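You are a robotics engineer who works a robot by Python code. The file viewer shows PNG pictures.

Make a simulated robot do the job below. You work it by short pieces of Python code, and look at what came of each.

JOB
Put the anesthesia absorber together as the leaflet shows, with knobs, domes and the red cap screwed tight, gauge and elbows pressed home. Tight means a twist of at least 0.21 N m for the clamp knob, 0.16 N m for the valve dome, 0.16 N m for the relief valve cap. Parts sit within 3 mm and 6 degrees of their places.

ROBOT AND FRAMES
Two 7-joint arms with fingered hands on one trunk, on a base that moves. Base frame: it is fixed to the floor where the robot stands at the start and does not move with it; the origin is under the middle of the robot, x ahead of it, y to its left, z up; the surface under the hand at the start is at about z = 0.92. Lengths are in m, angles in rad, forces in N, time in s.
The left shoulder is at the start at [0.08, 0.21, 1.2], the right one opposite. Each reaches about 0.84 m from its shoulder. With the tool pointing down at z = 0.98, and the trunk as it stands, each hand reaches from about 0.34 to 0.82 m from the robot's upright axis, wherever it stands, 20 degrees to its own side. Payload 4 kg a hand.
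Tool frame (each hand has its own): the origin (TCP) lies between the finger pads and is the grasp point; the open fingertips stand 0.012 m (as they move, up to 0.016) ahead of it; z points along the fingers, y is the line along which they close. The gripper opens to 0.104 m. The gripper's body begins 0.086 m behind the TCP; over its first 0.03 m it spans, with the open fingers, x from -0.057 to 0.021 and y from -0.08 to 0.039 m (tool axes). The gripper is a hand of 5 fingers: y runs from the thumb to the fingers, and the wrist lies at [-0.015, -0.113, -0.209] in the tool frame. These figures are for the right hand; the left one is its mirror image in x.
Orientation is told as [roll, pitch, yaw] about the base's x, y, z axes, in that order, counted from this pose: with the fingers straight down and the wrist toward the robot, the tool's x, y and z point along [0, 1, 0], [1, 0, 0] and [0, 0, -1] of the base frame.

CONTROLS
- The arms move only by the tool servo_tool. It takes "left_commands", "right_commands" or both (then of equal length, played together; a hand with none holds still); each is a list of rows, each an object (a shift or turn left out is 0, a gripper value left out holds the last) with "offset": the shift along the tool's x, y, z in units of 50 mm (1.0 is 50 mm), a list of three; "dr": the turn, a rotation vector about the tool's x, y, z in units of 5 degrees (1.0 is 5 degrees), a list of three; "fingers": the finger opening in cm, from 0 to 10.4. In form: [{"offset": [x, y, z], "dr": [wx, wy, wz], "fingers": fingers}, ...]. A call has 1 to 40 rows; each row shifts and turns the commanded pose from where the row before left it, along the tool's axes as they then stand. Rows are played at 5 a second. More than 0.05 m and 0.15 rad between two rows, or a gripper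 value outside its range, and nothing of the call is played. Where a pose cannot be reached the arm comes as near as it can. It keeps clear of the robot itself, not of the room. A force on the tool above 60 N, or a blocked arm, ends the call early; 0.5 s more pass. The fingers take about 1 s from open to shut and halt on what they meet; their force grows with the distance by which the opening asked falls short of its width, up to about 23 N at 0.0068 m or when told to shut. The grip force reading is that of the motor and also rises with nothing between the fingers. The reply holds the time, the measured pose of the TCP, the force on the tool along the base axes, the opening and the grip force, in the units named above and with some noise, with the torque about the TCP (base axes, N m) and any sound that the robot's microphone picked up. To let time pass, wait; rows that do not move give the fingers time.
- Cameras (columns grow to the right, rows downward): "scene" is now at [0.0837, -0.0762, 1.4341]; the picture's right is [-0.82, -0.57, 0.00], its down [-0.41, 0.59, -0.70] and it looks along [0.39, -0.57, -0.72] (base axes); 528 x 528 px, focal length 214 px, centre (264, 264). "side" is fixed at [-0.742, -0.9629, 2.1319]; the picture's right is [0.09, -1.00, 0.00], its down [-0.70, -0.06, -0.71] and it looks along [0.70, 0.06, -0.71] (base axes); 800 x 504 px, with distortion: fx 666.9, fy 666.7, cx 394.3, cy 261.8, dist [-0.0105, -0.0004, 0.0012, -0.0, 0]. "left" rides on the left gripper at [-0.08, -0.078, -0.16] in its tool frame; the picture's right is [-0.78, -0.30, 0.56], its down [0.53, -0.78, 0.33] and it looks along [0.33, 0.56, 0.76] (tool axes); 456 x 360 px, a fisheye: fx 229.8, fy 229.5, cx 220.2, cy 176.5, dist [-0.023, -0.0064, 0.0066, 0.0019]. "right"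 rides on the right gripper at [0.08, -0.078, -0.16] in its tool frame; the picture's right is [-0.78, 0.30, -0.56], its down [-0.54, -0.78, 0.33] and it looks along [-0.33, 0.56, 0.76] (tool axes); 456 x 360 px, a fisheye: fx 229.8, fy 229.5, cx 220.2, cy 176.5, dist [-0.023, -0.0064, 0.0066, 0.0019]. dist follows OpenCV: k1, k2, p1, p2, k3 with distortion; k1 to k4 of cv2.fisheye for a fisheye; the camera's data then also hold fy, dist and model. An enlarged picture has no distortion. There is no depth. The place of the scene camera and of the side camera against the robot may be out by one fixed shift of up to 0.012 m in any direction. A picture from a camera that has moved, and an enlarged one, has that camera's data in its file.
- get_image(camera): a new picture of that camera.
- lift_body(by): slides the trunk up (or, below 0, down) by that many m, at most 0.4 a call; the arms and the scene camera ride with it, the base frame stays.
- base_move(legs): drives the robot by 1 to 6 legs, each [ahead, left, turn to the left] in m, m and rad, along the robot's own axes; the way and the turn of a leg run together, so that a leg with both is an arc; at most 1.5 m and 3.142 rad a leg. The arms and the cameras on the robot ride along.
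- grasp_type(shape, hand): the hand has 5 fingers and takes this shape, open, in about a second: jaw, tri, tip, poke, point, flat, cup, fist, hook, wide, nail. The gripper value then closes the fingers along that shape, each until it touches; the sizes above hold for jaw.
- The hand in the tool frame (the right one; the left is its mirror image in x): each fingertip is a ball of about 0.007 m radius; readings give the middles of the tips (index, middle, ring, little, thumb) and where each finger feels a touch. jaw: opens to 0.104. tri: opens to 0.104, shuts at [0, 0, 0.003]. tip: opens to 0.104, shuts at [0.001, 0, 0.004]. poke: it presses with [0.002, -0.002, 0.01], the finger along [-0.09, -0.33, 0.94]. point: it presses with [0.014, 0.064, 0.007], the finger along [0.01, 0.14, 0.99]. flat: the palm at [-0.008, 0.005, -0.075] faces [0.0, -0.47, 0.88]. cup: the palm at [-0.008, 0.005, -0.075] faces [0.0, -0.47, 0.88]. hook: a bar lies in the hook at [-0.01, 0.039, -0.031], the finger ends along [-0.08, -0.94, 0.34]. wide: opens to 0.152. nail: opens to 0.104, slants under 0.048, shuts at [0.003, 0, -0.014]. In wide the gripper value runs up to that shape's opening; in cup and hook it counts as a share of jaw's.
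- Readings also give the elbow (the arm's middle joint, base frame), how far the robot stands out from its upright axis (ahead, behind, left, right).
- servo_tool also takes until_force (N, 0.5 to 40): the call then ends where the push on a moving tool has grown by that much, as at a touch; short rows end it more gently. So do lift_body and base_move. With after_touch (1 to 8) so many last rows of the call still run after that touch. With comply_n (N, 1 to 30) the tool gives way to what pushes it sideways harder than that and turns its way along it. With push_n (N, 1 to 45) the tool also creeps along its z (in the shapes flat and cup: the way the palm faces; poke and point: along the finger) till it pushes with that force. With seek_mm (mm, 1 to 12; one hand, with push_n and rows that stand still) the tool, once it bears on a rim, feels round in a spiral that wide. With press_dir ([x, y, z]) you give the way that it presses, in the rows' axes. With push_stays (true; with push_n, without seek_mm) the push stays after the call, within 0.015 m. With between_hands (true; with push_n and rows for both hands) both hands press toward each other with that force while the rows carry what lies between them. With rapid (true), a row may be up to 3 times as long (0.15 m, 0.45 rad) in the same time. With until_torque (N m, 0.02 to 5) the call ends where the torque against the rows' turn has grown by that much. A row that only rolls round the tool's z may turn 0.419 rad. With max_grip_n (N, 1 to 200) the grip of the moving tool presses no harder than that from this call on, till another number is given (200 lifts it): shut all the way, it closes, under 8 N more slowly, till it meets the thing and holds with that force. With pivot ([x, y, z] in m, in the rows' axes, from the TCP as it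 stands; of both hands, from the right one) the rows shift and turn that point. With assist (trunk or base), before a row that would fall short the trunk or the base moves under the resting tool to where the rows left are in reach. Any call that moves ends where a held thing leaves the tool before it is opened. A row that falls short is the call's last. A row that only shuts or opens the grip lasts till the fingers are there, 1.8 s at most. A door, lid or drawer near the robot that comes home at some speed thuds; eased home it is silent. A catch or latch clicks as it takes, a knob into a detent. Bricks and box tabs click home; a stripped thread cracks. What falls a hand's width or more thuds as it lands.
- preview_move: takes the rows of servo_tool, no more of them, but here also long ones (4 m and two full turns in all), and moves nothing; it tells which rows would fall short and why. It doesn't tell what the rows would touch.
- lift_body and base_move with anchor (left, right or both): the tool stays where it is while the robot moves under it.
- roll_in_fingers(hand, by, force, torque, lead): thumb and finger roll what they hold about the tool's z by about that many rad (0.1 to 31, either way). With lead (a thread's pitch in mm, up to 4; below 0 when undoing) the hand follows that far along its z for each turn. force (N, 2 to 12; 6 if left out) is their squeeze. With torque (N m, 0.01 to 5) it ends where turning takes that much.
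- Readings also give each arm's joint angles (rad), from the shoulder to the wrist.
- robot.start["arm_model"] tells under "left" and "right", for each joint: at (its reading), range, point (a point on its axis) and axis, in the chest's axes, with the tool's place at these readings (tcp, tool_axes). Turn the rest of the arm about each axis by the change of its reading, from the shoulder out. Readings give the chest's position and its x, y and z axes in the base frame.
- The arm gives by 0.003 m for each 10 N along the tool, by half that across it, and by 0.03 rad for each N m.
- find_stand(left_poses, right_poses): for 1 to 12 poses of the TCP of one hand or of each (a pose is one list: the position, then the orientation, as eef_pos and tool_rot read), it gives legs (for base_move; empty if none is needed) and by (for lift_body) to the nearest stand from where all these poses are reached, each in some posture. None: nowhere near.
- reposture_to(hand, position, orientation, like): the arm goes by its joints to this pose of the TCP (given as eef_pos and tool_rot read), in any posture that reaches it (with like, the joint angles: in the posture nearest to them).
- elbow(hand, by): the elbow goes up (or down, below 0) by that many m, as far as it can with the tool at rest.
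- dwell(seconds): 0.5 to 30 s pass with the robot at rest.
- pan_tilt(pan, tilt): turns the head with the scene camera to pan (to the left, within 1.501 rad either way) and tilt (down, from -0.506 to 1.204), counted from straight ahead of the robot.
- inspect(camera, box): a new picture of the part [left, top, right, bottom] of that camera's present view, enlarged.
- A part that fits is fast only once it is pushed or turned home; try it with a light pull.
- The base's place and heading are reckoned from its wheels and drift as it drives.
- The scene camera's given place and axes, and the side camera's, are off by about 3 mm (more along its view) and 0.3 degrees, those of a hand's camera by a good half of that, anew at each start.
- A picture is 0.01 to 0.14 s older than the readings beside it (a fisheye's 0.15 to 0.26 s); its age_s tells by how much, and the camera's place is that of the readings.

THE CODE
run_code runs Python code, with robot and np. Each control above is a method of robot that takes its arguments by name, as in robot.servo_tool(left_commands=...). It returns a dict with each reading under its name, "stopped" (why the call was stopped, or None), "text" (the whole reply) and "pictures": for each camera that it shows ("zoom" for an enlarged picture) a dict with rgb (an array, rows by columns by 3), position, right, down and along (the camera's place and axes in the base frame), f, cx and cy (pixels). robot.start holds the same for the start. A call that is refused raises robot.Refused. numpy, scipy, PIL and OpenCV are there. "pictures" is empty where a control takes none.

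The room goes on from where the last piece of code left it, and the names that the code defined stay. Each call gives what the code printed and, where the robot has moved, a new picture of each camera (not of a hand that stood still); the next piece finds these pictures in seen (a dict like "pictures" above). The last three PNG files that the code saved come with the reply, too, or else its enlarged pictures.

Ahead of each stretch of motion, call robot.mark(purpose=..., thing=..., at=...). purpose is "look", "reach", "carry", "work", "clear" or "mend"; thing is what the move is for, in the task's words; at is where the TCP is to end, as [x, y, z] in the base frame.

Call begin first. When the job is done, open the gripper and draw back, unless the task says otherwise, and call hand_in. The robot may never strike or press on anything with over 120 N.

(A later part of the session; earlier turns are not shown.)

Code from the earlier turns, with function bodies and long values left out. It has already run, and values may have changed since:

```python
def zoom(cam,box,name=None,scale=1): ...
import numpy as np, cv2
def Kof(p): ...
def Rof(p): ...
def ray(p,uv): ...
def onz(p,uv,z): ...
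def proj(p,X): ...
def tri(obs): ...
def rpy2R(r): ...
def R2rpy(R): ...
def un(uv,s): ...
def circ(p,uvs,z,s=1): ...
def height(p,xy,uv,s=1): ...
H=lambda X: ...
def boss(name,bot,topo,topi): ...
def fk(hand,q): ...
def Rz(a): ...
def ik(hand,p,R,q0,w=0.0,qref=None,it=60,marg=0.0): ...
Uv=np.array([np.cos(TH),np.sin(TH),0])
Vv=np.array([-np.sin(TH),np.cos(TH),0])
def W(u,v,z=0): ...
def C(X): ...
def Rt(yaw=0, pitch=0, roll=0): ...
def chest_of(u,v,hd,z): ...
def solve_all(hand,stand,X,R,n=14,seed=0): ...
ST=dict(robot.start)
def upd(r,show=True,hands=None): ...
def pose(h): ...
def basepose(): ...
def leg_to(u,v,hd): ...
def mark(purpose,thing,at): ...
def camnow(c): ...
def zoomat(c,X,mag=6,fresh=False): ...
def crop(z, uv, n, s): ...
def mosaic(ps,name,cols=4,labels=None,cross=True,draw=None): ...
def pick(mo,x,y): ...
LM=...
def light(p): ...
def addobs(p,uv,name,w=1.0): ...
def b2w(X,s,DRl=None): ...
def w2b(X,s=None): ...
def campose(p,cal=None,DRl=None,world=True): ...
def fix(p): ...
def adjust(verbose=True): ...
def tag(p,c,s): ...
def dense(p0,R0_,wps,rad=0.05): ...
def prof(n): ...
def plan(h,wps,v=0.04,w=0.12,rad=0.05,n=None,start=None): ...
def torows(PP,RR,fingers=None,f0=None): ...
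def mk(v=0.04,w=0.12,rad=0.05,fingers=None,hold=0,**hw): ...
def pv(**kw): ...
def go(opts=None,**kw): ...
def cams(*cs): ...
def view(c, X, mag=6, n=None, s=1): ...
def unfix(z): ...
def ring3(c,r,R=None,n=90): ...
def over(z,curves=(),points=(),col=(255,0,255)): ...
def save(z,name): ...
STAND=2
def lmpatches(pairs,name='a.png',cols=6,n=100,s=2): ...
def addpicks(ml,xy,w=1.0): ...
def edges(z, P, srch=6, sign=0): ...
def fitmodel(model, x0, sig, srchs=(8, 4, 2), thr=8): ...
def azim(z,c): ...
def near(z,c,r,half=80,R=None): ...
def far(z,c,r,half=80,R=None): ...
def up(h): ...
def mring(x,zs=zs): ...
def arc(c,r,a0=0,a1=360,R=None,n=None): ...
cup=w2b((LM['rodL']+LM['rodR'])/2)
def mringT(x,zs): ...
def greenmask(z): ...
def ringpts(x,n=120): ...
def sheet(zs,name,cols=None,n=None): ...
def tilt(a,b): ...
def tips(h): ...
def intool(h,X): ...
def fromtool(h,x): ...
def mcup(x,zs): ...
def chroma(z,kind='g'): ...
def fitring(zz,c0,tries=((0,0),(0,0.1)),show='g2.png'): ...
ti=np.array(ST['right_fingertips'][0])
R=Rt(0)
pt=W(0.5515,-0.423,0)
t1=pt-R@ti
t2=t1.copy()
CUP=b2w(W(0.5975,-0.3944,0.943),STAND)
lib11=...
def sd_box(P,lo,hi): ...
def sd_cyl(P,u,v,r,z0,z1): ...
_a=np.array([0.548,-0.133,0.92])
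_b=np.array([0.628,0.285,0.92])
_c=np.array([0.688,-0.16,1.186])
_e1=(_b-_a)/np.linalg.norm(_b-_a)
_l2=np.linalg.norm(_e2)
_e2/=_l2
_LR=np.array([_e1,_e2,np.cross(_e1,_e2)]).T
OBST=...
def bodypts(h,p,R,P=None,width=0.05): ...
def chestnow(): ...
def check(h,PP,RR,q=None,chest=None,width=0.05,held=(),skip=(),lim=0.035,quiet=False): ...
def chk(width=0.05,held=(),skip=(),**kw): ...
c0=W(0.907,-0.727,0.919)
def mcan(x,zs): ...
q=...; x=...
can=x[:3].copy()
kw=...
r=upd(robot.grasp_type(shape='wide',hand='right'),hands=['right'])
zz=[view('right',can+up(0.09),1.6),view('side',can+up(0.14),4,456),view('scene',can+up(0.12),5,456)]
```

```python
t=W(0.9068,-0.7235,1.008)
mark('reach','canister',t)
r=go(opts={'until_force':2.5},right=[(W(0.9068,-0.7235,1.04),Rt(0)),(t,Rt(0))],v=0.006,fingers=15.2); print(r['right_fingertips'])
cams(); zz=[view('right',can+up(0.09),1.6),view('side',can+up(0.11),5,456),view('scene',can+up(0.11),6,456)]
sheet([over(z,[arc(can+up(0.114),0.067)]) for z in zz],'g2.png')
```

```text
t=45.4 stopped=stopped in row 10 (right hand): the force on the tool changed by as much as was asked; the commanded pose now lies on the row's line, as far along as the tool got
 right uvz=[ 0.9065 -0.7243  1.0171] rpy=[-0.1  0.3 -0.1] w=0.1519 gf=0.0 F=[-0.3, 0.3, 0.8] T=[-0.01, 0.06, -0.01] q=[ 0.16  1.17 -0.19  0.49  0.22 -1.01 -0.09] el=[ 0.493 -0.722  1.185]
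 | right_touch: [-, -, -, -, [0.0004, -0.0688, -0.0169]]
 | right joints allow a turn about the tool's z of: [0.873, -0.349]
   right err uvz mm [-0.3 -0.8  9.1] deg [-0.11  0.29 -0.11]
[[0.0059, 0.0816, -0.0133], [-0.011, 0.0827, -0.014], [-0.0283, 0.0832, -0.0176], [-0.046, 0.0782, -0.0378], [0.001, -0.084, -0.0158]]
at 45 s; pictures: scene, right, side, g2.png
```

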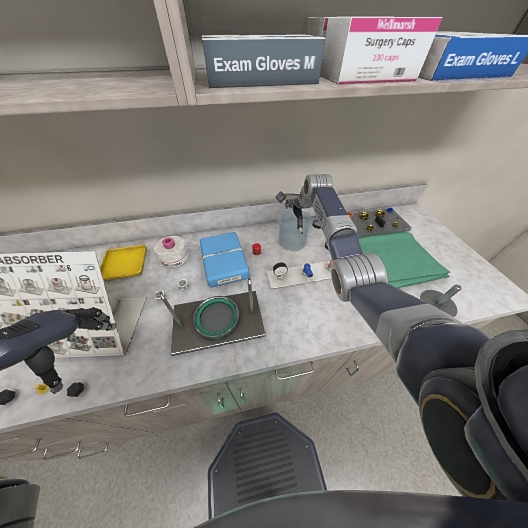

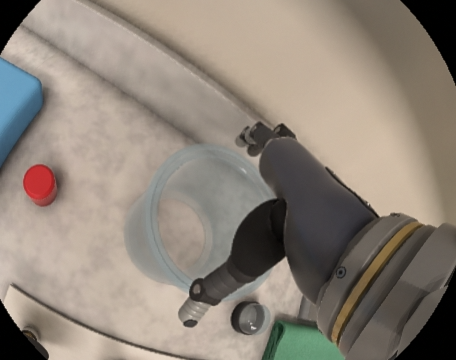

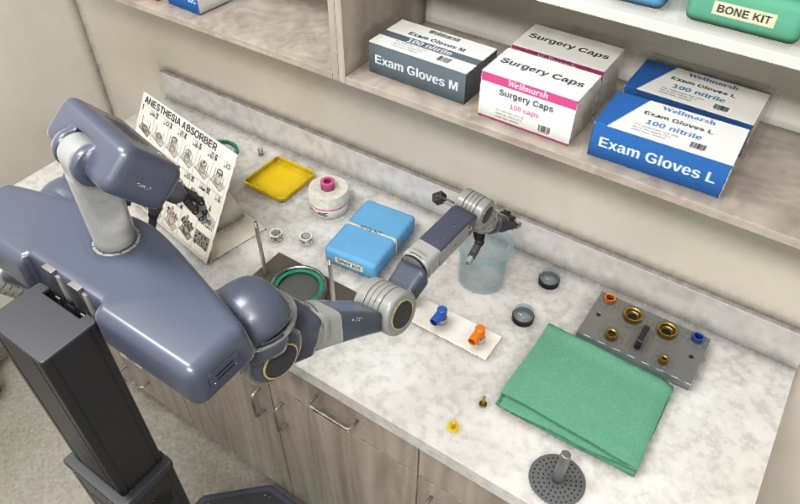

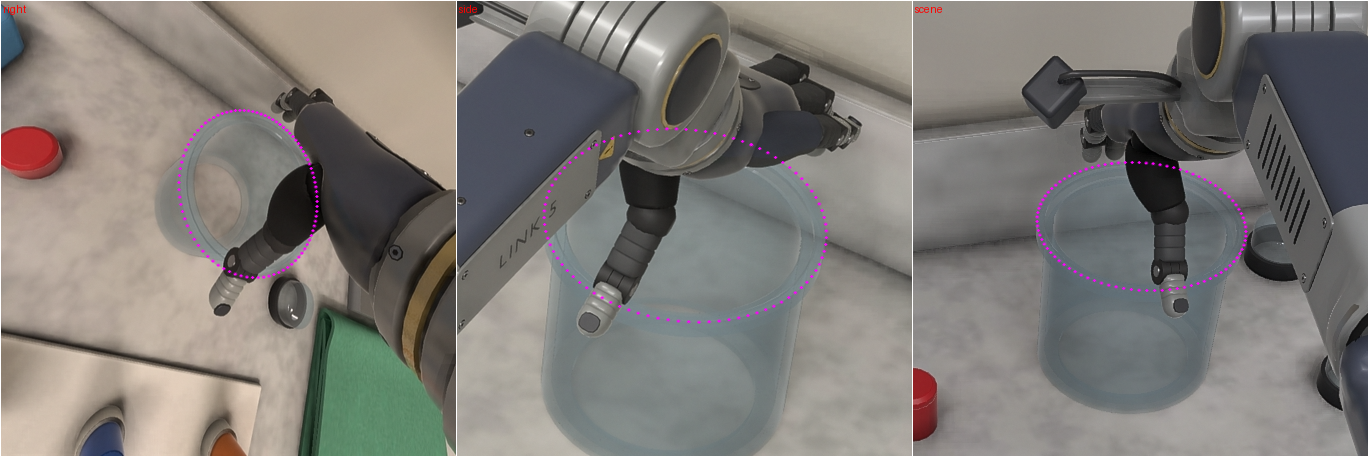

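```python
t=W(0.9005,-0.7235,1.0135)
mark('reach','canister',t)
r=go(opts={'until_force':3},right=[(t,Rt(0))],v=0.004)
r=upd(robot.servo_tool(right_commands=[{'fingers':11.5},{},{}],max_grip_n=200),hands=['right']); print(r['right_fingertips'])
cams(); zz=[view('right',can+up(0.09),1.6),view('side',can+up(0.11),5,456),view('scene',can+up(0.11),6,456)]
sheet([over(z,[arc(can+up(0.114),0.067)]) for z in zz],'g2.png')
```

```text
t=46.3 stopped=None
 right uvz=[ 0.9003 -0.7218  1.015 ] rpy=[-0.2  0.3 -0.1] w=0.1519 gf=0.1 F=[1.7, -0.8, 2.1] T=[0.11, 0.15, 0.01] q=[ 0.16  1.14 -0.19  0.55  0.22 -1.03 -0.08] el=[ 0.488 -0.724  1.174]
 | right_touch: [-, -, -, -, [-0.0005, -0.0636, -0.0184]]
 | right joints allow a turn about the tool's z of: [0.873, -0.524]
   right err uvz mm [-0.2  1.7  1.5] deg [-0.23  0.29 -0.11]
t=47.6 stopped=None
 right uvz=[ 0.9011 -0.7226  1.0155] rpy=[-0.2  0.2 -0.2] w=0.1421 gf=4.9 F=[1.9, -0.6, 4.0] T=[0.1, 0.14, -0.04] q=[ 0.16  1.14 -0.19  0.54  0.22 -1.03 -0.08] el=[ 0.49  -0.721  1.177]
 | left_mean force: [-0.19, -0.06, 0.01]
 | right_mean force: [1.38, -0.28, 4.26]
 | right_touch: [[0.0061, 0.0686, -0.0186], [-0.0102, 0.0697, -0.0076], [-0.025, 0.0671, -0.0132], -, [-0.0023, -0.0641, -0.0185]]
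 | right joints allow a turn about the tool's z of: [0.873, -0.524]
[[0.0064, 0.0758, -0.0085], [-0.0116, 0.0758, -0.0068], [-0.0274, 0.0719, -0.0082], [-0.0425, 0.0665, -0.0254], [0.0003, -0.0798, -0.0114]]
at 48 s; pictures: scene, right, side, g2.png
```

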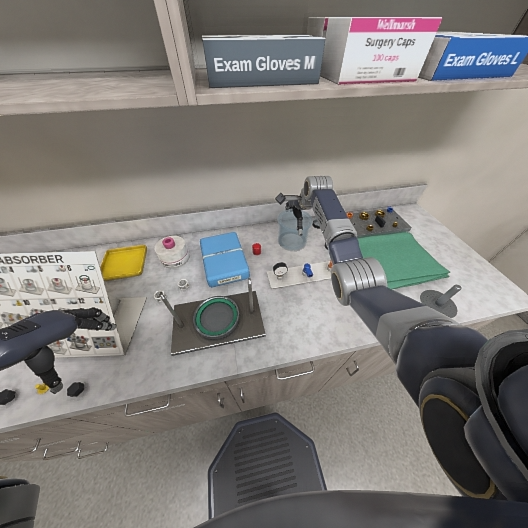

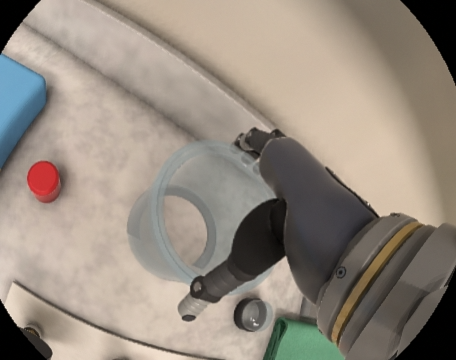

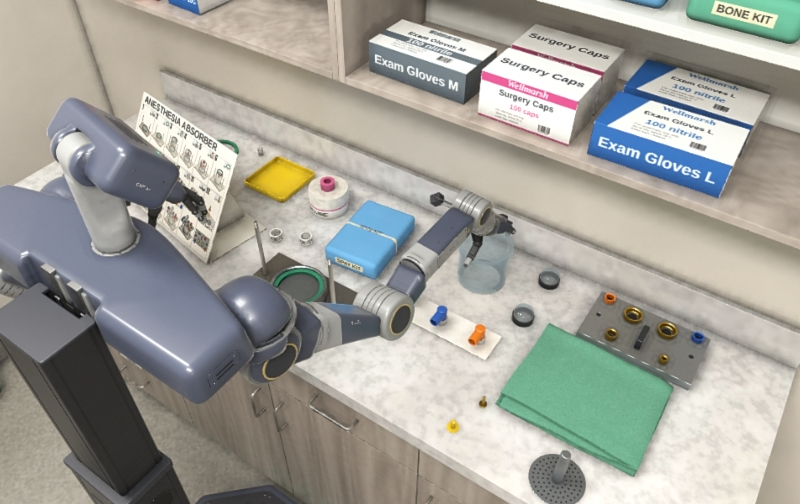

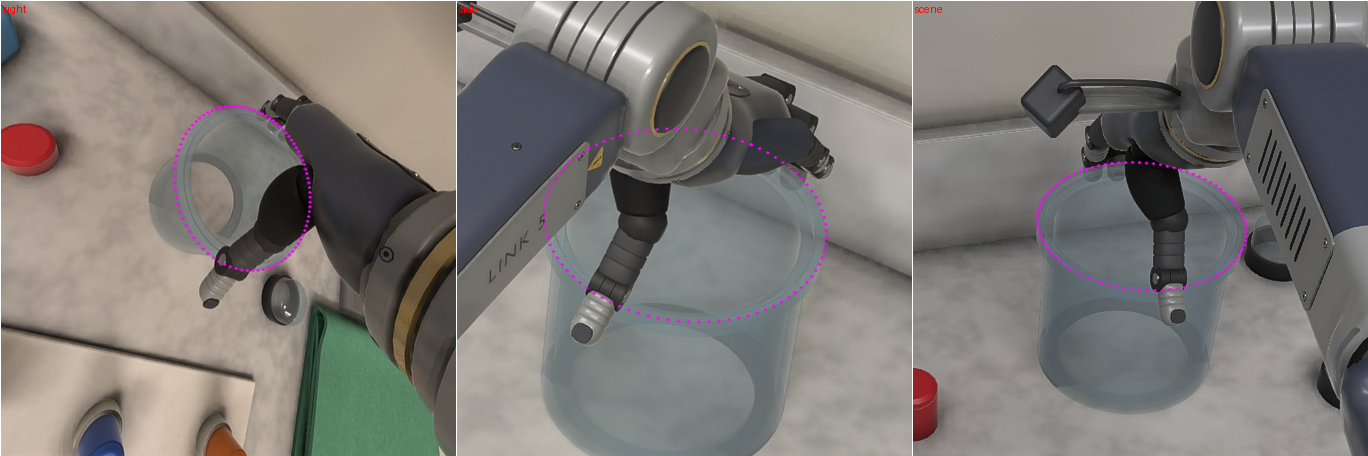

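```python
pre=W(0.8385,-0.7274,1.06)
mark('mend','canister',pre)
r=upd(robot.servo_tool(right_commands=[{'fingers':15.0}]),hands=['right'])
r=go(right=[(W(0.903,-0.7235,1.055),Rt(0)),(pre,Rt(0,-10))],v=0.025,rad=0.025)
r=upd(robot.grasp_type(shape='tri',hand='right'),hands=['right']); print(r['right_fingertips'])
cams(); zz=[view('right',can+up(0.06),1.6),view('side',can+up(0.06),6,506),view('scene',can+up(0.06),6,300,1.7)]
x,q=fitmodel(lambda x:mcan(x,zz),np.r_[can,0,0,0.114,0.0667],[0.01,0.01,0.0005,1e-4,1e-4,0.001,0.0005],srchs=(8,6,4,3),thr=4); print(C(x[:3]),x[3:],q)
sheet([over(z,[P for _,P in mcan(x,[z])]) for z in zz],'g2.png')
```

```text
t=49.3 stopped=None
 right uvz=[ 0.9011 -0.7225  1.0171] rpy=[-0.3  0.5 -0.1] w=0.1491 gf=0.1 F=[0.5, 0.5, 0.3] T=[-0.01, 0.01, -0.03] q=[ 0.16  1.15 -0.19  0.54  0.22 -1.03 -0.08] el=[ 0.488 -0.719  1.178]
 | left_mean force: [-0.07, -0.13, 0.11]
 | right_mean force: [0.19, -0.13, 0.54]
 | right joints allow a turn about the tool's z of: [0.873, -0.524]
t=50.8 stopped=None
 right uvz=[ 0.8377 -0.7285  1.0545] rpy=[  0.1 -10.9   0.3] w=0.151 gf=0.1 F=[0.6, -0.7, 0.3] T=[0.02, -0.01, -0.01] q=[ 0.26  0.79 -0.18  1.23  0.21 -1.18 -0.08] el=[ 0.422 -0.728  1.093]
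 | right joints allow a turn about the tool's z of: [1.92, -1.396]
   right err uvz mm [-0.8 -1.1 -5.5] deg [ 0.12 -0.89  0.36]
t=51.7 stopped=None
 right uvz=[ 0.8378 -0.7284  1.0544] rpy=[  0.1 -10.8   0.3] w=0.0988 gf=0.0 F=[-0.4, -0.7, -0.2] T=[0.04, -0.02, 0.02] q=[ 0.26  0.79 -0.18  1.23  0.21 -1.18 -0.08] el=[ 0.421 -0.73   1.095]
[[0.0086, 0.0587, 0.0025], [-0.01, 0.0607, 0.0026], [-0.0249, -0.0054, -0.0521], [-0.0369, -0.0074, -0.0566], [0.0022, -0.0593, 0.0011]]
[ 0.9056 -0.7272  0.917 ] [-0.     -0.      0.1142  0.0669] (235, 0.54)
at 52 s; pictures: scene, right, side, g2.png
```

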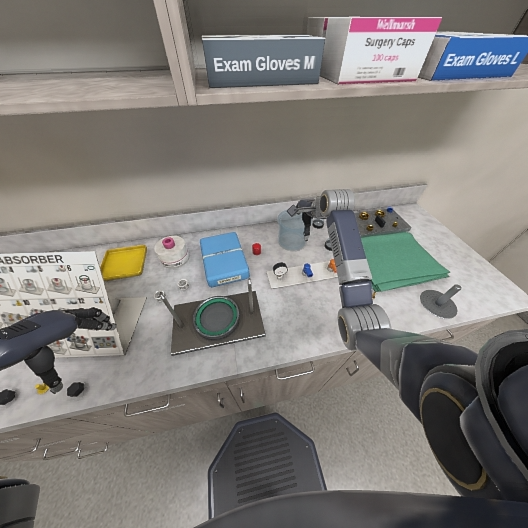

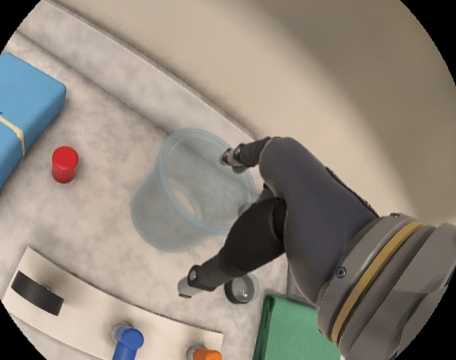

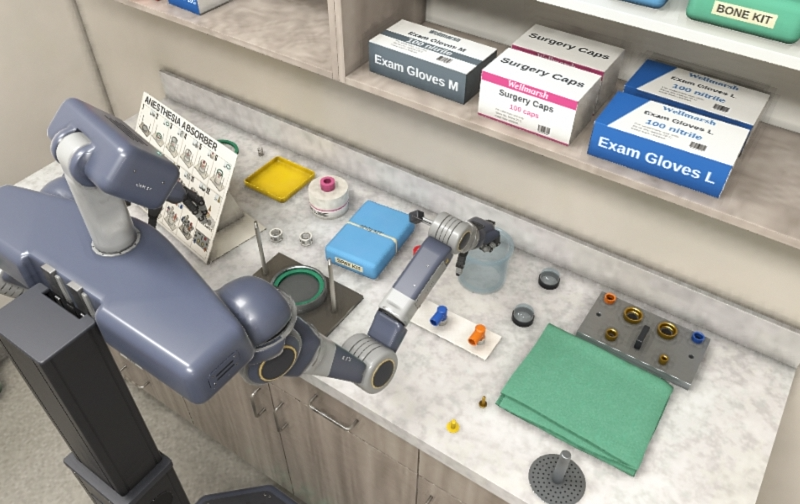

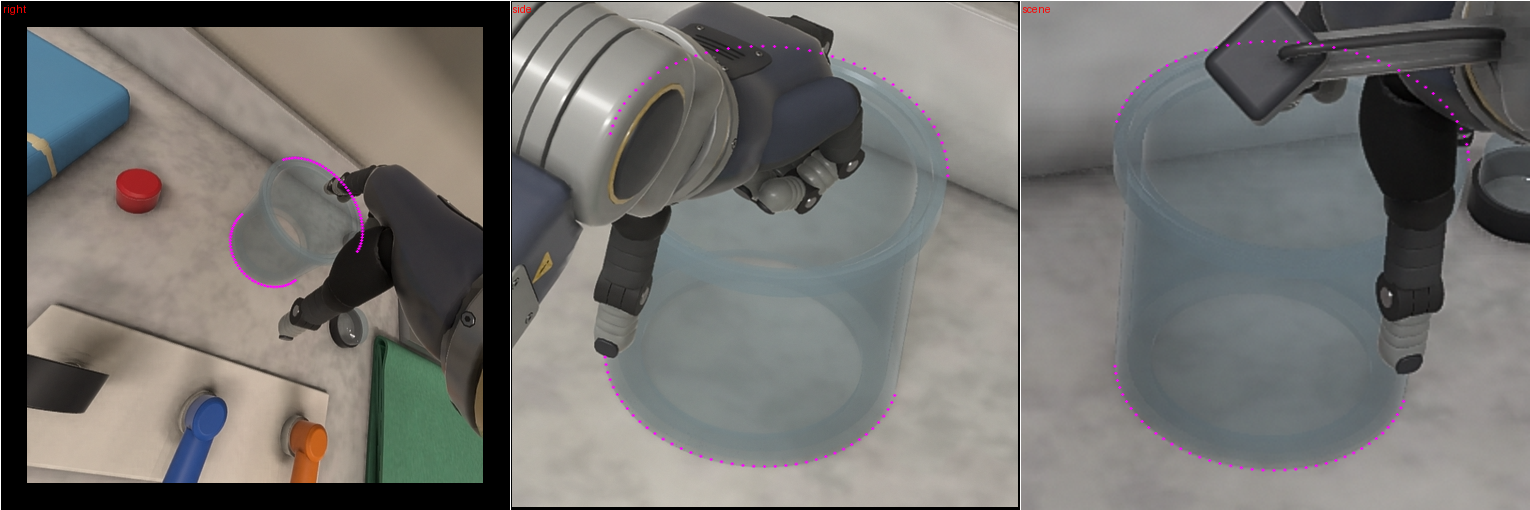

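```python
t=W(0.8468,-0.7272,1.012)
mark('reach','canister',t)
r=go(opts={'until_force':4},right=[(W(0.8455,-0.7272,1.04),Rt(0,-10)),(t,Rt(0,-10))],v=0.008,fingers=4.2); print(r['right_fingertips'])
if not r['stopped']:
    r=upd(robot.servo_tool(right_commands=[{'fingers':0},{},{}]),hands=['right']); print(r['right_fingertips'])
    p,R=pose('right')
    mark('carry','canister',p+up(0.03))
    r=go(right=[(p+up(0.03),R)],v=0.008,hold=2); print(r['right_fingertips'])
cams(); zz=[view('right',can+up(0.08),1.6),view('side',can+up(0.08),5,506),view('scene',can+up(0.08),6,300,1.7)]
sheet(zz,'g2.png')
```

```text
t=54.2 stopped=None
 right uvz=[ 0.8452 -0.727   1.013 ] rpy=[  0.2 -10.   -0.2] w=0.0412 gf=0.0 F=[-1.1, 0.1, 0.5] T=[-0.03, 0.01, -0.02] q=[ 0.24  0.76 -0.18  1.13  0.2  -1.06 -0.08] el=[ 0.414 -0.725  1.087]
 | right joints allow a turn about the tool's z of: [1.745, -1.222]
   right err uvz mm [-1.6  0.2  1. ] deg [ 0.23 -0.03 -0.13]
[[0.0088, 0.0286, 0.0038], [-0.0096, 0.0282, 0.0043], [-0.0252, -0.0072, -0.0554], [-0.0371, -0.0082, -0.061], [-0.0002, -0.0293, 0.0028]]
t=56.9 stopped=None
 right uvz=[ 0.8452 -0.7267  1.0132] rpy=[  0.2 -10.   -0.2] w=0.0 gf=23.3 F=[0.5, 0.3, 1.2] T=[0.06, -0.01, -0.04] q=[ 0.24  0.77 -0.18  1.13  0.2  -1.06 -0.08] el=[ 0.414 -0.725  1.087]
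 | left_mean force: [-0.09, -0.02, -0.11]
 | right_mean force: [0.38, -0.18, 0.41]
 | right_touch: [[0.01, -0.0006, 0.004], [-0.0111, 0.0007, 0.0026], -, -, [-0.0006, -0.0059, 0.0022]]
 | right joints allow a turn about the tool's z of: [1.745, -1.222]
[[0.0099, 0.0041, 0.0056], [-0.0109, 0.0047, 0.0037], [-0.0251, -0.007, -0.0635], [-0.0366, -0.0076, -0.0681], [0.0008, -0.0103, 0.0033]]
t=58.6 stopped=None
 right uvz=[ 0.8463 -0.7257  1.0426] rpy=[  0.1 -10.   -0.1] w=0.0 gf=23.3 F=[-0.4, -1.2, -3.6] T=[0.1, 0.1, -0.06] q=[ 0.24  0.81 -0.18  1.16  0.2  -1.14 -0.06] el=[ 0.426 -0.727  1.098]
 | left_mean force: [-0.07, 0.2, 0.03]
 | right_mean force: [0.06, -0.25, -2.69]
 | right_touch: [[0.0095, -0.0001, 0.0022], [-0.0107, 0.0011, 0.0026], -, -, [-0.0006, -0.0045, 0.004]]
 | right joints allow a turn about the tool's z of: [1.745, -1.222]
   right err uvz mm [ 1.2  1.  -0.6] deg [-0.11  0.06  0.09]
[[0.0078, 0.0047, 0.0033], [-0.0109, 0.0047, 0.0037], [-0.025, -0.0047, -0.066], [-0.037, -0.0063, -0.0708], [-0.0009, -0.0093, 0.0017]]
at 59 s; pictures: scene, right, side, g2.png
```

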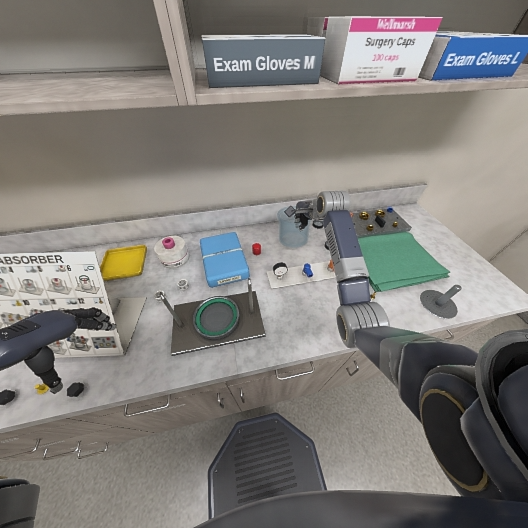

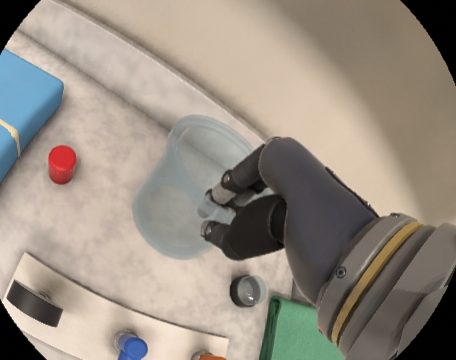

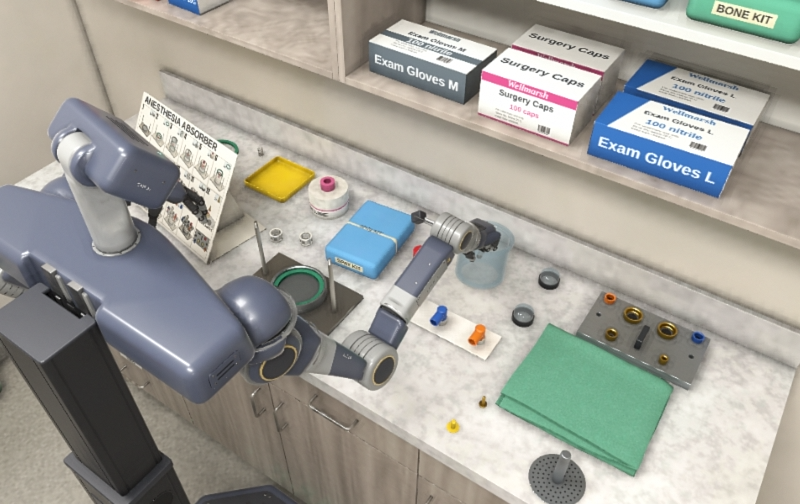

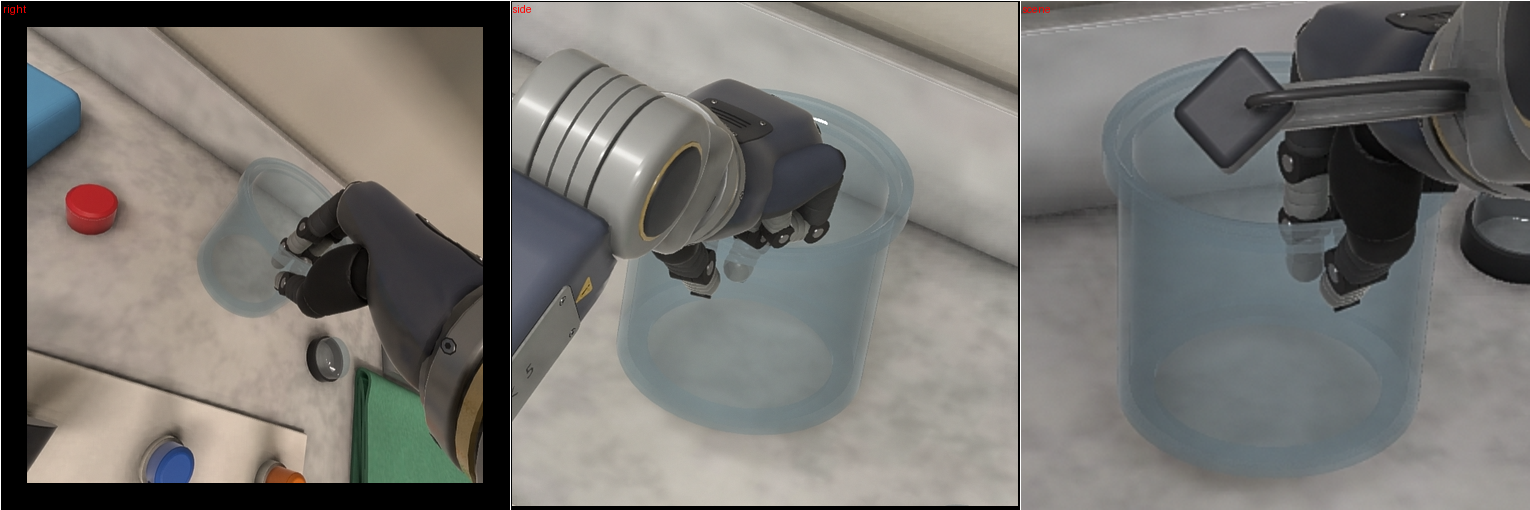

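```python
lib12=r'''
def sides(z,c,r,h0,h1,R=None,n=14):
    R=np.eye(3) if R is None else R; d=R.T@(np.array(z['position'])-c); a=np.arctan2(d[1],d[0]); b=np.arccos(min(r/np.hypot(d[0],d[1]),1)); o=[]
    for s in(1,-1):
        P=np.c_[np.full(n,r*np.cos(a+s*b)),np.full(n,r*np.sin(a+s*b)),np.linspace(h0,h1,n)]; o.append(c+P@R.T)
    return o
'''
exec(lib12); open('lib.py','a').write(lib12)
def mcan2(x,zs):
    R=tilt(x[3],x[4]);c=x[:3];n=R[:,2];o=[]
    for z in zs: o+=[(z,near(z,c,0.0607,75,R)),(z,far(z,c+n*0.1135,0.0668,88,R)),(z,far(z,c+n*0.003,0.0458,80,R))]+[(z,s) for s in sides(z,c,0.061,0.005,0.085,R)]
    return o
def fitcan(zz,c0,bs=(0,0.05,0.1,0.15)):
    res=[]
    for b in bs:
        c1=c0-0.092*np.sin(b)*Uv-up(0.058*np.sin(b))
        x,q=fitmodel(lambda x:mcan2(x,zz),np.r_[c1,0,b],[0.01]*3+[0.2]*2,srchs=(10,6,4,3),thr=4); print(C(x[:3]),np.degrees(x[3:]),q); res.append((q[0]/(q[1]+0.5),x))
    x=max(res,key=lambda a:a[0])[1]
    sheet([over(z,[P for _,P in mcan2(x,[z])]) for z in zz],'g2.png'); return x
x=fitcan(zz,W(0.9056,-0.7265,0.948))
```

```text
[ 0.8986 -0.7285  0.9512] [-3.2624  1.3041] (235, 0.37)
[ 0.8931 -0.7265  0.9431] [-1.9365  3.7208] (274, 0.49)
[ 0.8925 -0.7261  0.9401] [-0.7212  6.8103] (341, 0.49)
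[ 0.8923 -0.7262  0.9396] [-0.8629  7.4093] (352, 0.51)
at 59 s; pictures: g2.png
```

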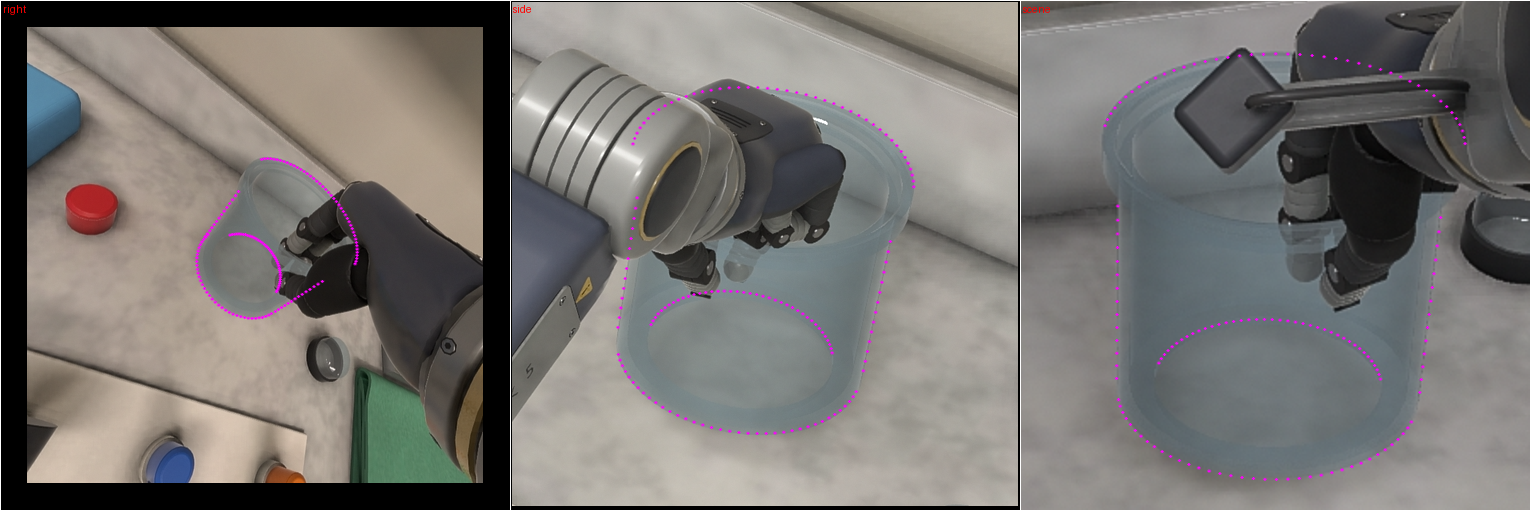

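```python
def objpose(h,c,Ro):
    p,R=pose(h); return R.T@(c-p),R.T@Ro
def toolfor(rel,c,Ro):
    R=Ro@rel[1].T; return (np.array(c)-R@rel[0],R)
rel=objpose('right',x[:3],tilt(x[3],x[4]))
cupn=w2b(CUP)
Y=lambda d:Rz(np.radians(d))
wp=[toolfor(rel,W(0.895,-0.72,0.99),Y(0)),toolfor(rel,W(0.80,-0.55,1.025),Y(8)),toolfor(rel,W(0.71,-0.41,1.025),Y(15)),toolfor(rel,cupn+up(0.065),Y(15)),toolfor(rel,cupn+up(0.027),Y(15))]
held=[(rel[0]+rel[1]@np.array([0,0,h]),0.067) for h in (0.06,0.11)]
kw=dict(right=wp,v=0.03)
chk(width=0.01,held=held,**kw)
mark('carry','canister',wp[-1][0])
r=go(hold=1,**kw)
cams(); c0=fromtool('right',rel[0])
zz=[view('right',c0+up(0.04),1.7),view('side',c0+up(0.04),5,506),view('left',c0+up(0.04),3.2)]
x=fitcan(zz,c0,bs=(0,0.04,0.08)); print(C(cupn))
```

```text
right rows 20 ikerr 0.0000 q_end [-0.35  0.24 -0.63  2.1  -0.45 -1.53  0.61] elbow [ 0.285 -0.664  1.024] q6min -1.66 {('counter', 'held'): (0.013, 0), ('rodR', 'thumb'): (0.034, 13), ('rodR', 'held'): (0.034, 17)}
t=63.5 stopped=None
 right uvz=[ 0.5414 -0.4115  1.0663] rpy=[  0.9 -17.1  14.7] w=0.0 gf=22.5 F=[0.0, -0.4, -3.5] T=[0.02, 0.18, -0.01] q=[-0.35  0.23 -0.63  2.1  -0.45 -1.52  0.61] el=[ 0.285 -0.667  1.023]
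 | right_touch: [[0.0086, -0.0003, 0.0029], [-0.0112, 0.0023, 0.0023], -, -, [-0.0014, -0.0052, 0.0037]]
 | right joints allow a turn about the tool's z of: [3.316, -4.538]
   right err uvz mm [ 0.5 -0.9  0.1] deg [-0.16  0.21 -0.03]
[ 0.5947 -0.3946  0.9689] [-0.7544  2.0676] (403, 0.48)
[ 0.5946 -0.3952  0.9685] [-1.5367  2.5195] (412, 0.43)
[ 0.5947 -0.3952  0.9683] [-1.7549  2.5784] (410, 0.46)
[ 0.5975 -0.3944  0.943 ]
at 64 s; pictures: scene, right, side, g2.png
```

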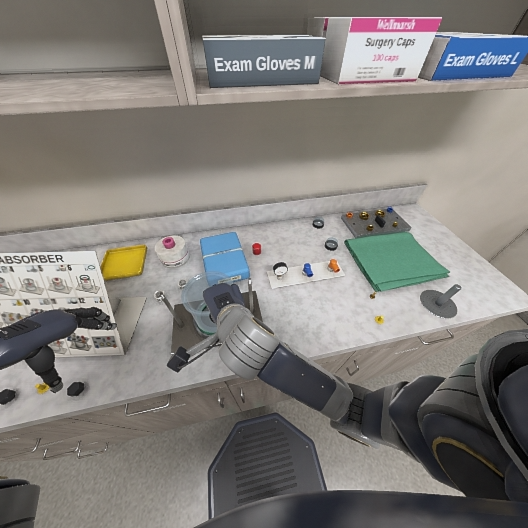

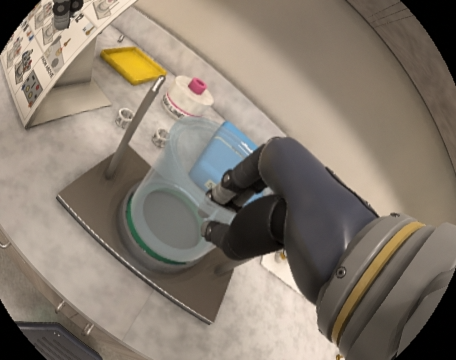

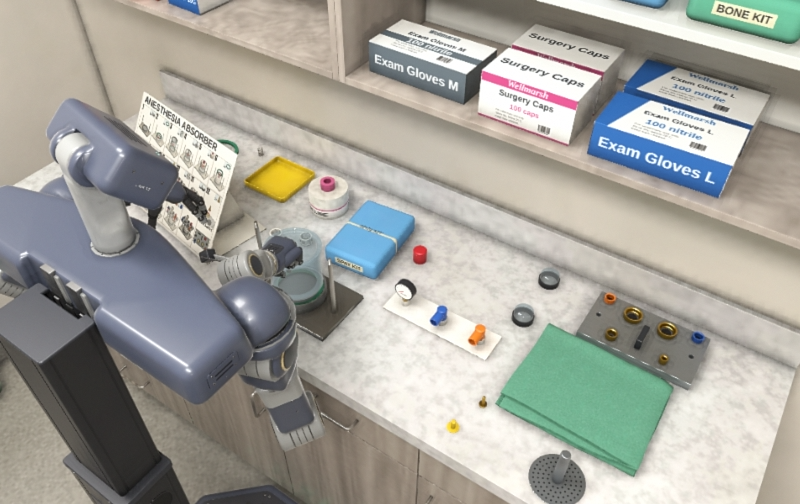

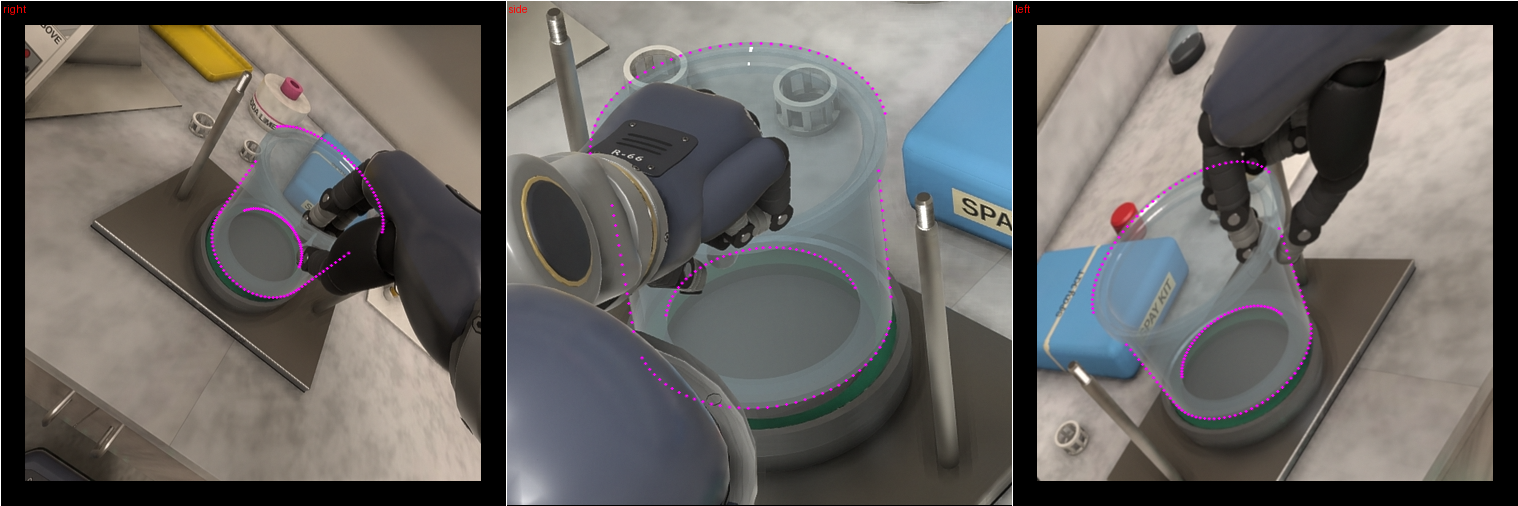

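```python
rel=objpose('right',x[:3],tilt(x[3],x[4]))
wp=[toolfor(rel,cupn+up(0.019),Y(0)),toolfor(rel,cupn+up(0.003),Y(0))]
mark('carry','canister',wp[-1][0])
r=go(opts={'until_force':4.5},right=wp,v=0.004,w=0.025,rad=0.004)
cams(); c0=fromtool('right',rel[0]); print(C(c0))
zz=[view('right',c0+up(0.04),1.7),view('side',c0+up(0.04),5,506),view('left',c0+up(0.04),3.2)]
x=fitcan(zz,c0,bs=(0,0.03))
```

```text
t=65.8 stopped=stopped in row 9 (right hand): the force on the tool changed by as much as was asked; the commanded pose now lies on the row's line, as far along as the tool got
 right uvz=[ 0.5405 -0.415   1.0455] rpy=[  1.7 -20.2  14.5] w=0.0 gf=22.9 F=[-0.9, -0.6, -0.1] T=[0.04, 0.14, -0.05] q=[-0.33  0.09 -0.64  2.09 -0.54 -1.34  0.63] el=[ 0.244 -0.679  1.02 ]
 | right_touch: [[0.0111, -0.0018, 0.0038], [-0.0088, 0.0009, 0.0035], -, -, [-0.0001, -0.0054, 0.0037]]
 | right joints allow a turn about the tool's z of: [3.316, -4.712]
   right err uvz mm [ 0.4 -1.7  4.6] deg [-0.07 -0.3   0.  ]
[ 0.5984 -0.3962  0.9509]
[ 0.5977 -0.3924  0.9543] [ 1.961  -0.2985] (394, 0.49)
[ 0.5977 -0.3922  0.9543] [2.6292 0.2308] (395, 0.51)
at 66 s; pictures: scene, right, side, g2.png
```

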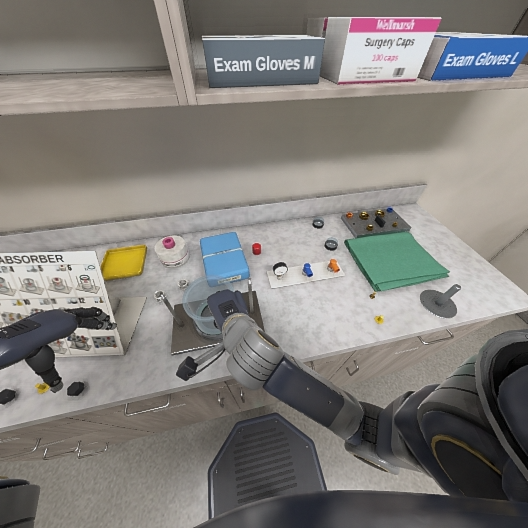

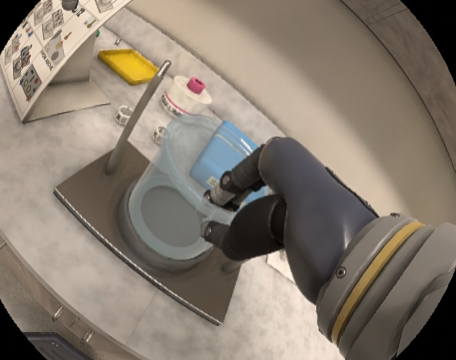

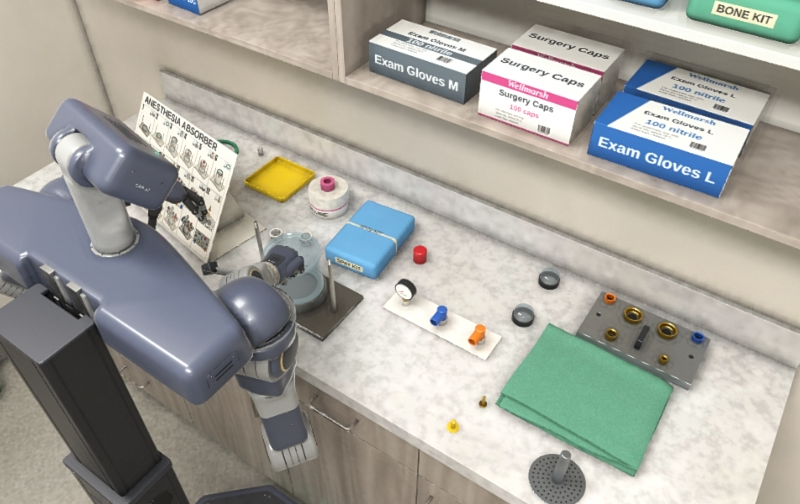

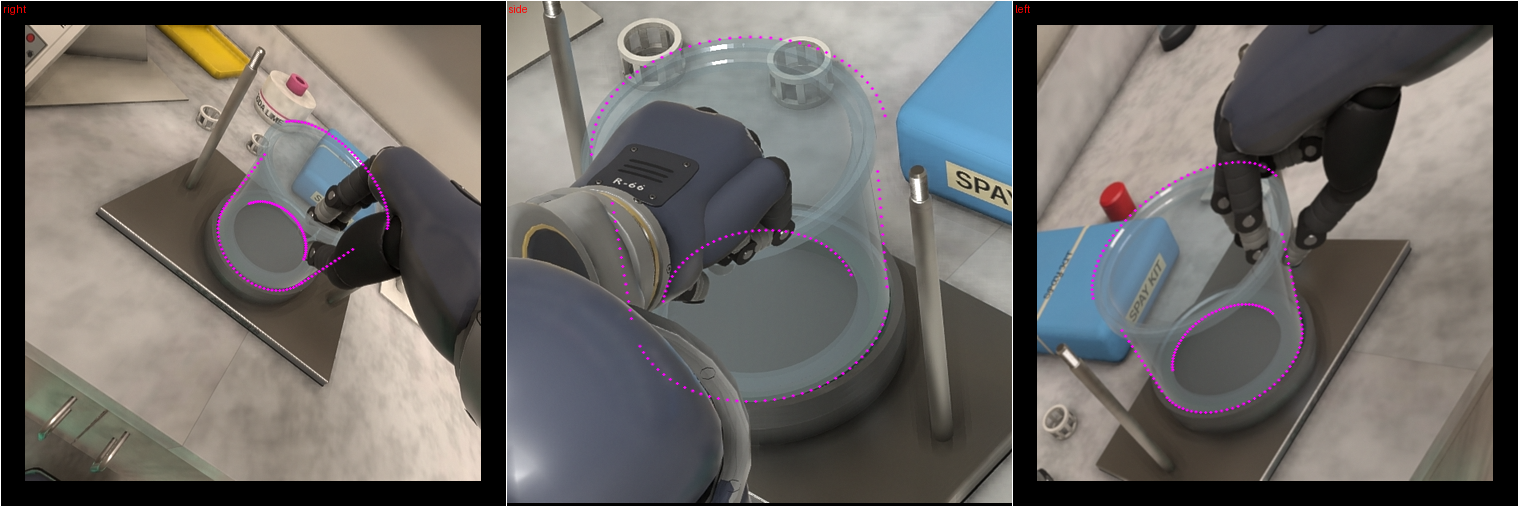

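```python
def mcan3(x,zs):
    R=tilt(x[3],x[4]);c=x[:3];n=R[:,2];o=[]
    for z in zs: o+=[(z,far(z,c+n*0.1135,0.0668,100,R))]+[(z,s) for s in sides(z,c,0.061,0.012,0.085,R,20)]
    return o
ct=cupn+up(0.007)
zz=[view('right',ct+up(0.06),2.0),view('side',ct+up(0.06),6,506),view('left',ct+up(0.06),4),view('scene',ct+up(0.07),6,420,1.2)]
for a,b in ((0,0),(-0.02,0.0),(0,-0.03),(0,0.03)):
    x,q=fitmodel(lambda x:mcan3(x,zz),np.r_[ct,a,b],[0.01]*3+[0.2]*2,srchs=(8,6,4,3),thr=4); print(C(x[:3]),np.degrees(x[3:]),q,C(x[:3]+tilt(x[3],x[4])[:,2]*0.1135))
x=np.r_[ct,0,0]
sheet([over(z,[P for _,P in mcan3(x,[z])]) for z in zz],'g2.png',2)
```

```text
[ 0.5984 -0.3931  0.9544] [-0.2017 -2.7872] (312, 0.35) [ 0.5929 -0.3927  1.0677]
[ 0.5984 -0.3931  0.9543] [-0.1951 -2.8042] (312, 0.36) [ 0.5929 -0.3927  1.0677]
[ 0.5978 -0.3934  0.9522] [-0.7141 -1.579 ] (298, 0.51) [ 0.5947 -0.392   1.0656]
[ 0.5984 -0.3931  0.9541] [-0.2732 -2.5166] (315, 0.37) [ 0.5934 -0.3926  1.0675]
at 66 s; pictures: g2.png
```

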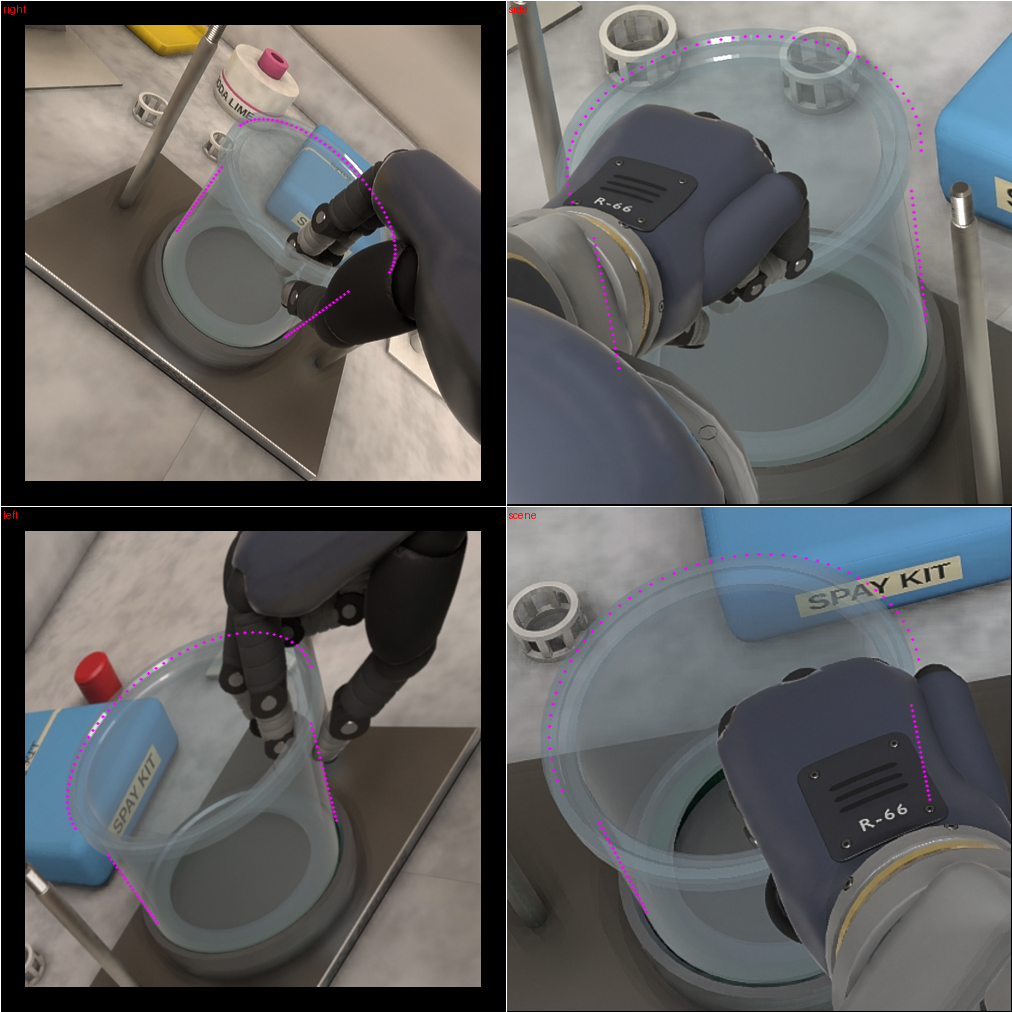

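```python
x=np.r_[W(0.5984,-0.3931,0.9543),np.radians([-0.2,-2.8])]
rel=objpose('right',x[:3],tilt(x[3],x[4]))
c1=W(0.5964,-0.3948,0.9552); c2=W(0.5970,-0.3948,0.9495)
wp=[toolfor(rel,c1,tilt(0,-0.035)),toolfor(rel,c2,Y(0))]
mark('carry','canister',wp[-1][0])
r=go(opts={'until_force':5},right=wp,v=0.002,w=0.012,rad=0.002)
cams()
zz=[view('right',ct+up(0.06),2.0),view('side',ct+up(0.06),6,506),view('left',ct+up(0.06),4),view('scene',ct+up(0.07),6,420,1.2)]
for a,b in ((0,0),(0,-0.04),(0,0.03)):
    x,q=fitmodel(lambda x:mcan3(x,zz),np.r_[ct,a,b],[0.01]*3+[0.2]*2,srchs=(8,6,4,3),thr=4); print(C(x[:3]),np.degrees(x[3:]),q,C(x[:3]+tilt(x[3],x[4])[:,2]*0.1135))
x=np.r_[ct,0,0]
sheet([over(z,[P for _,P in mcan3(x,[z])]) for z in zz[1:]],'g2.png')
```

```text
t=68.0 stopped=stopped in row 7 (right hand): the force on the tool changed by as much as was asked; the commanded pose now lies on the row's line, as far along as the tool got
 right uvz=[ 0.5417 -0.4156  1.0454] rpy=[  2.9 -17.8  14. ] w=0.0 gf=23.0 F=[0.3, 0.5, -0.4] T=[0.0, 0.15, 0.02] q=[-0.32  0.12 -0.62  2.09 -0.47 -1.39  0.61] el=[ 0.256 -0.678  1.019]
 | right_touch: [[0.0102, -0.0005, 0.0024], [-0.0086, 0.0014, 0.0035], -, -, [0.0001, -0.006, 0.0038]]
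 | right joints allow a turn about the tool's z of: [0.873, -4.538]
   right err uvz mm [-1.9  1.5  2.1] deg [ 0.29 -0.13 -0.13]
[ 0.5975 -0.3943  0.9511] [ 0.3547 -0.3704] (319, 0.29) [ 0.5968 -0.395   1.0646]
[ 0.5975 -0.3943  0.9511] [ 0.3567 -0.3749] (316, 0.3) [ 0.5967 -0.395   1.0646]
[ 0.5975 -0.3943  0.951 ] [ 0.3486 -0.3737] (318, 0.28) [ 0.5968 -0.395   1.0645]
at 68 s; pictures: scene, side, g2.png
```

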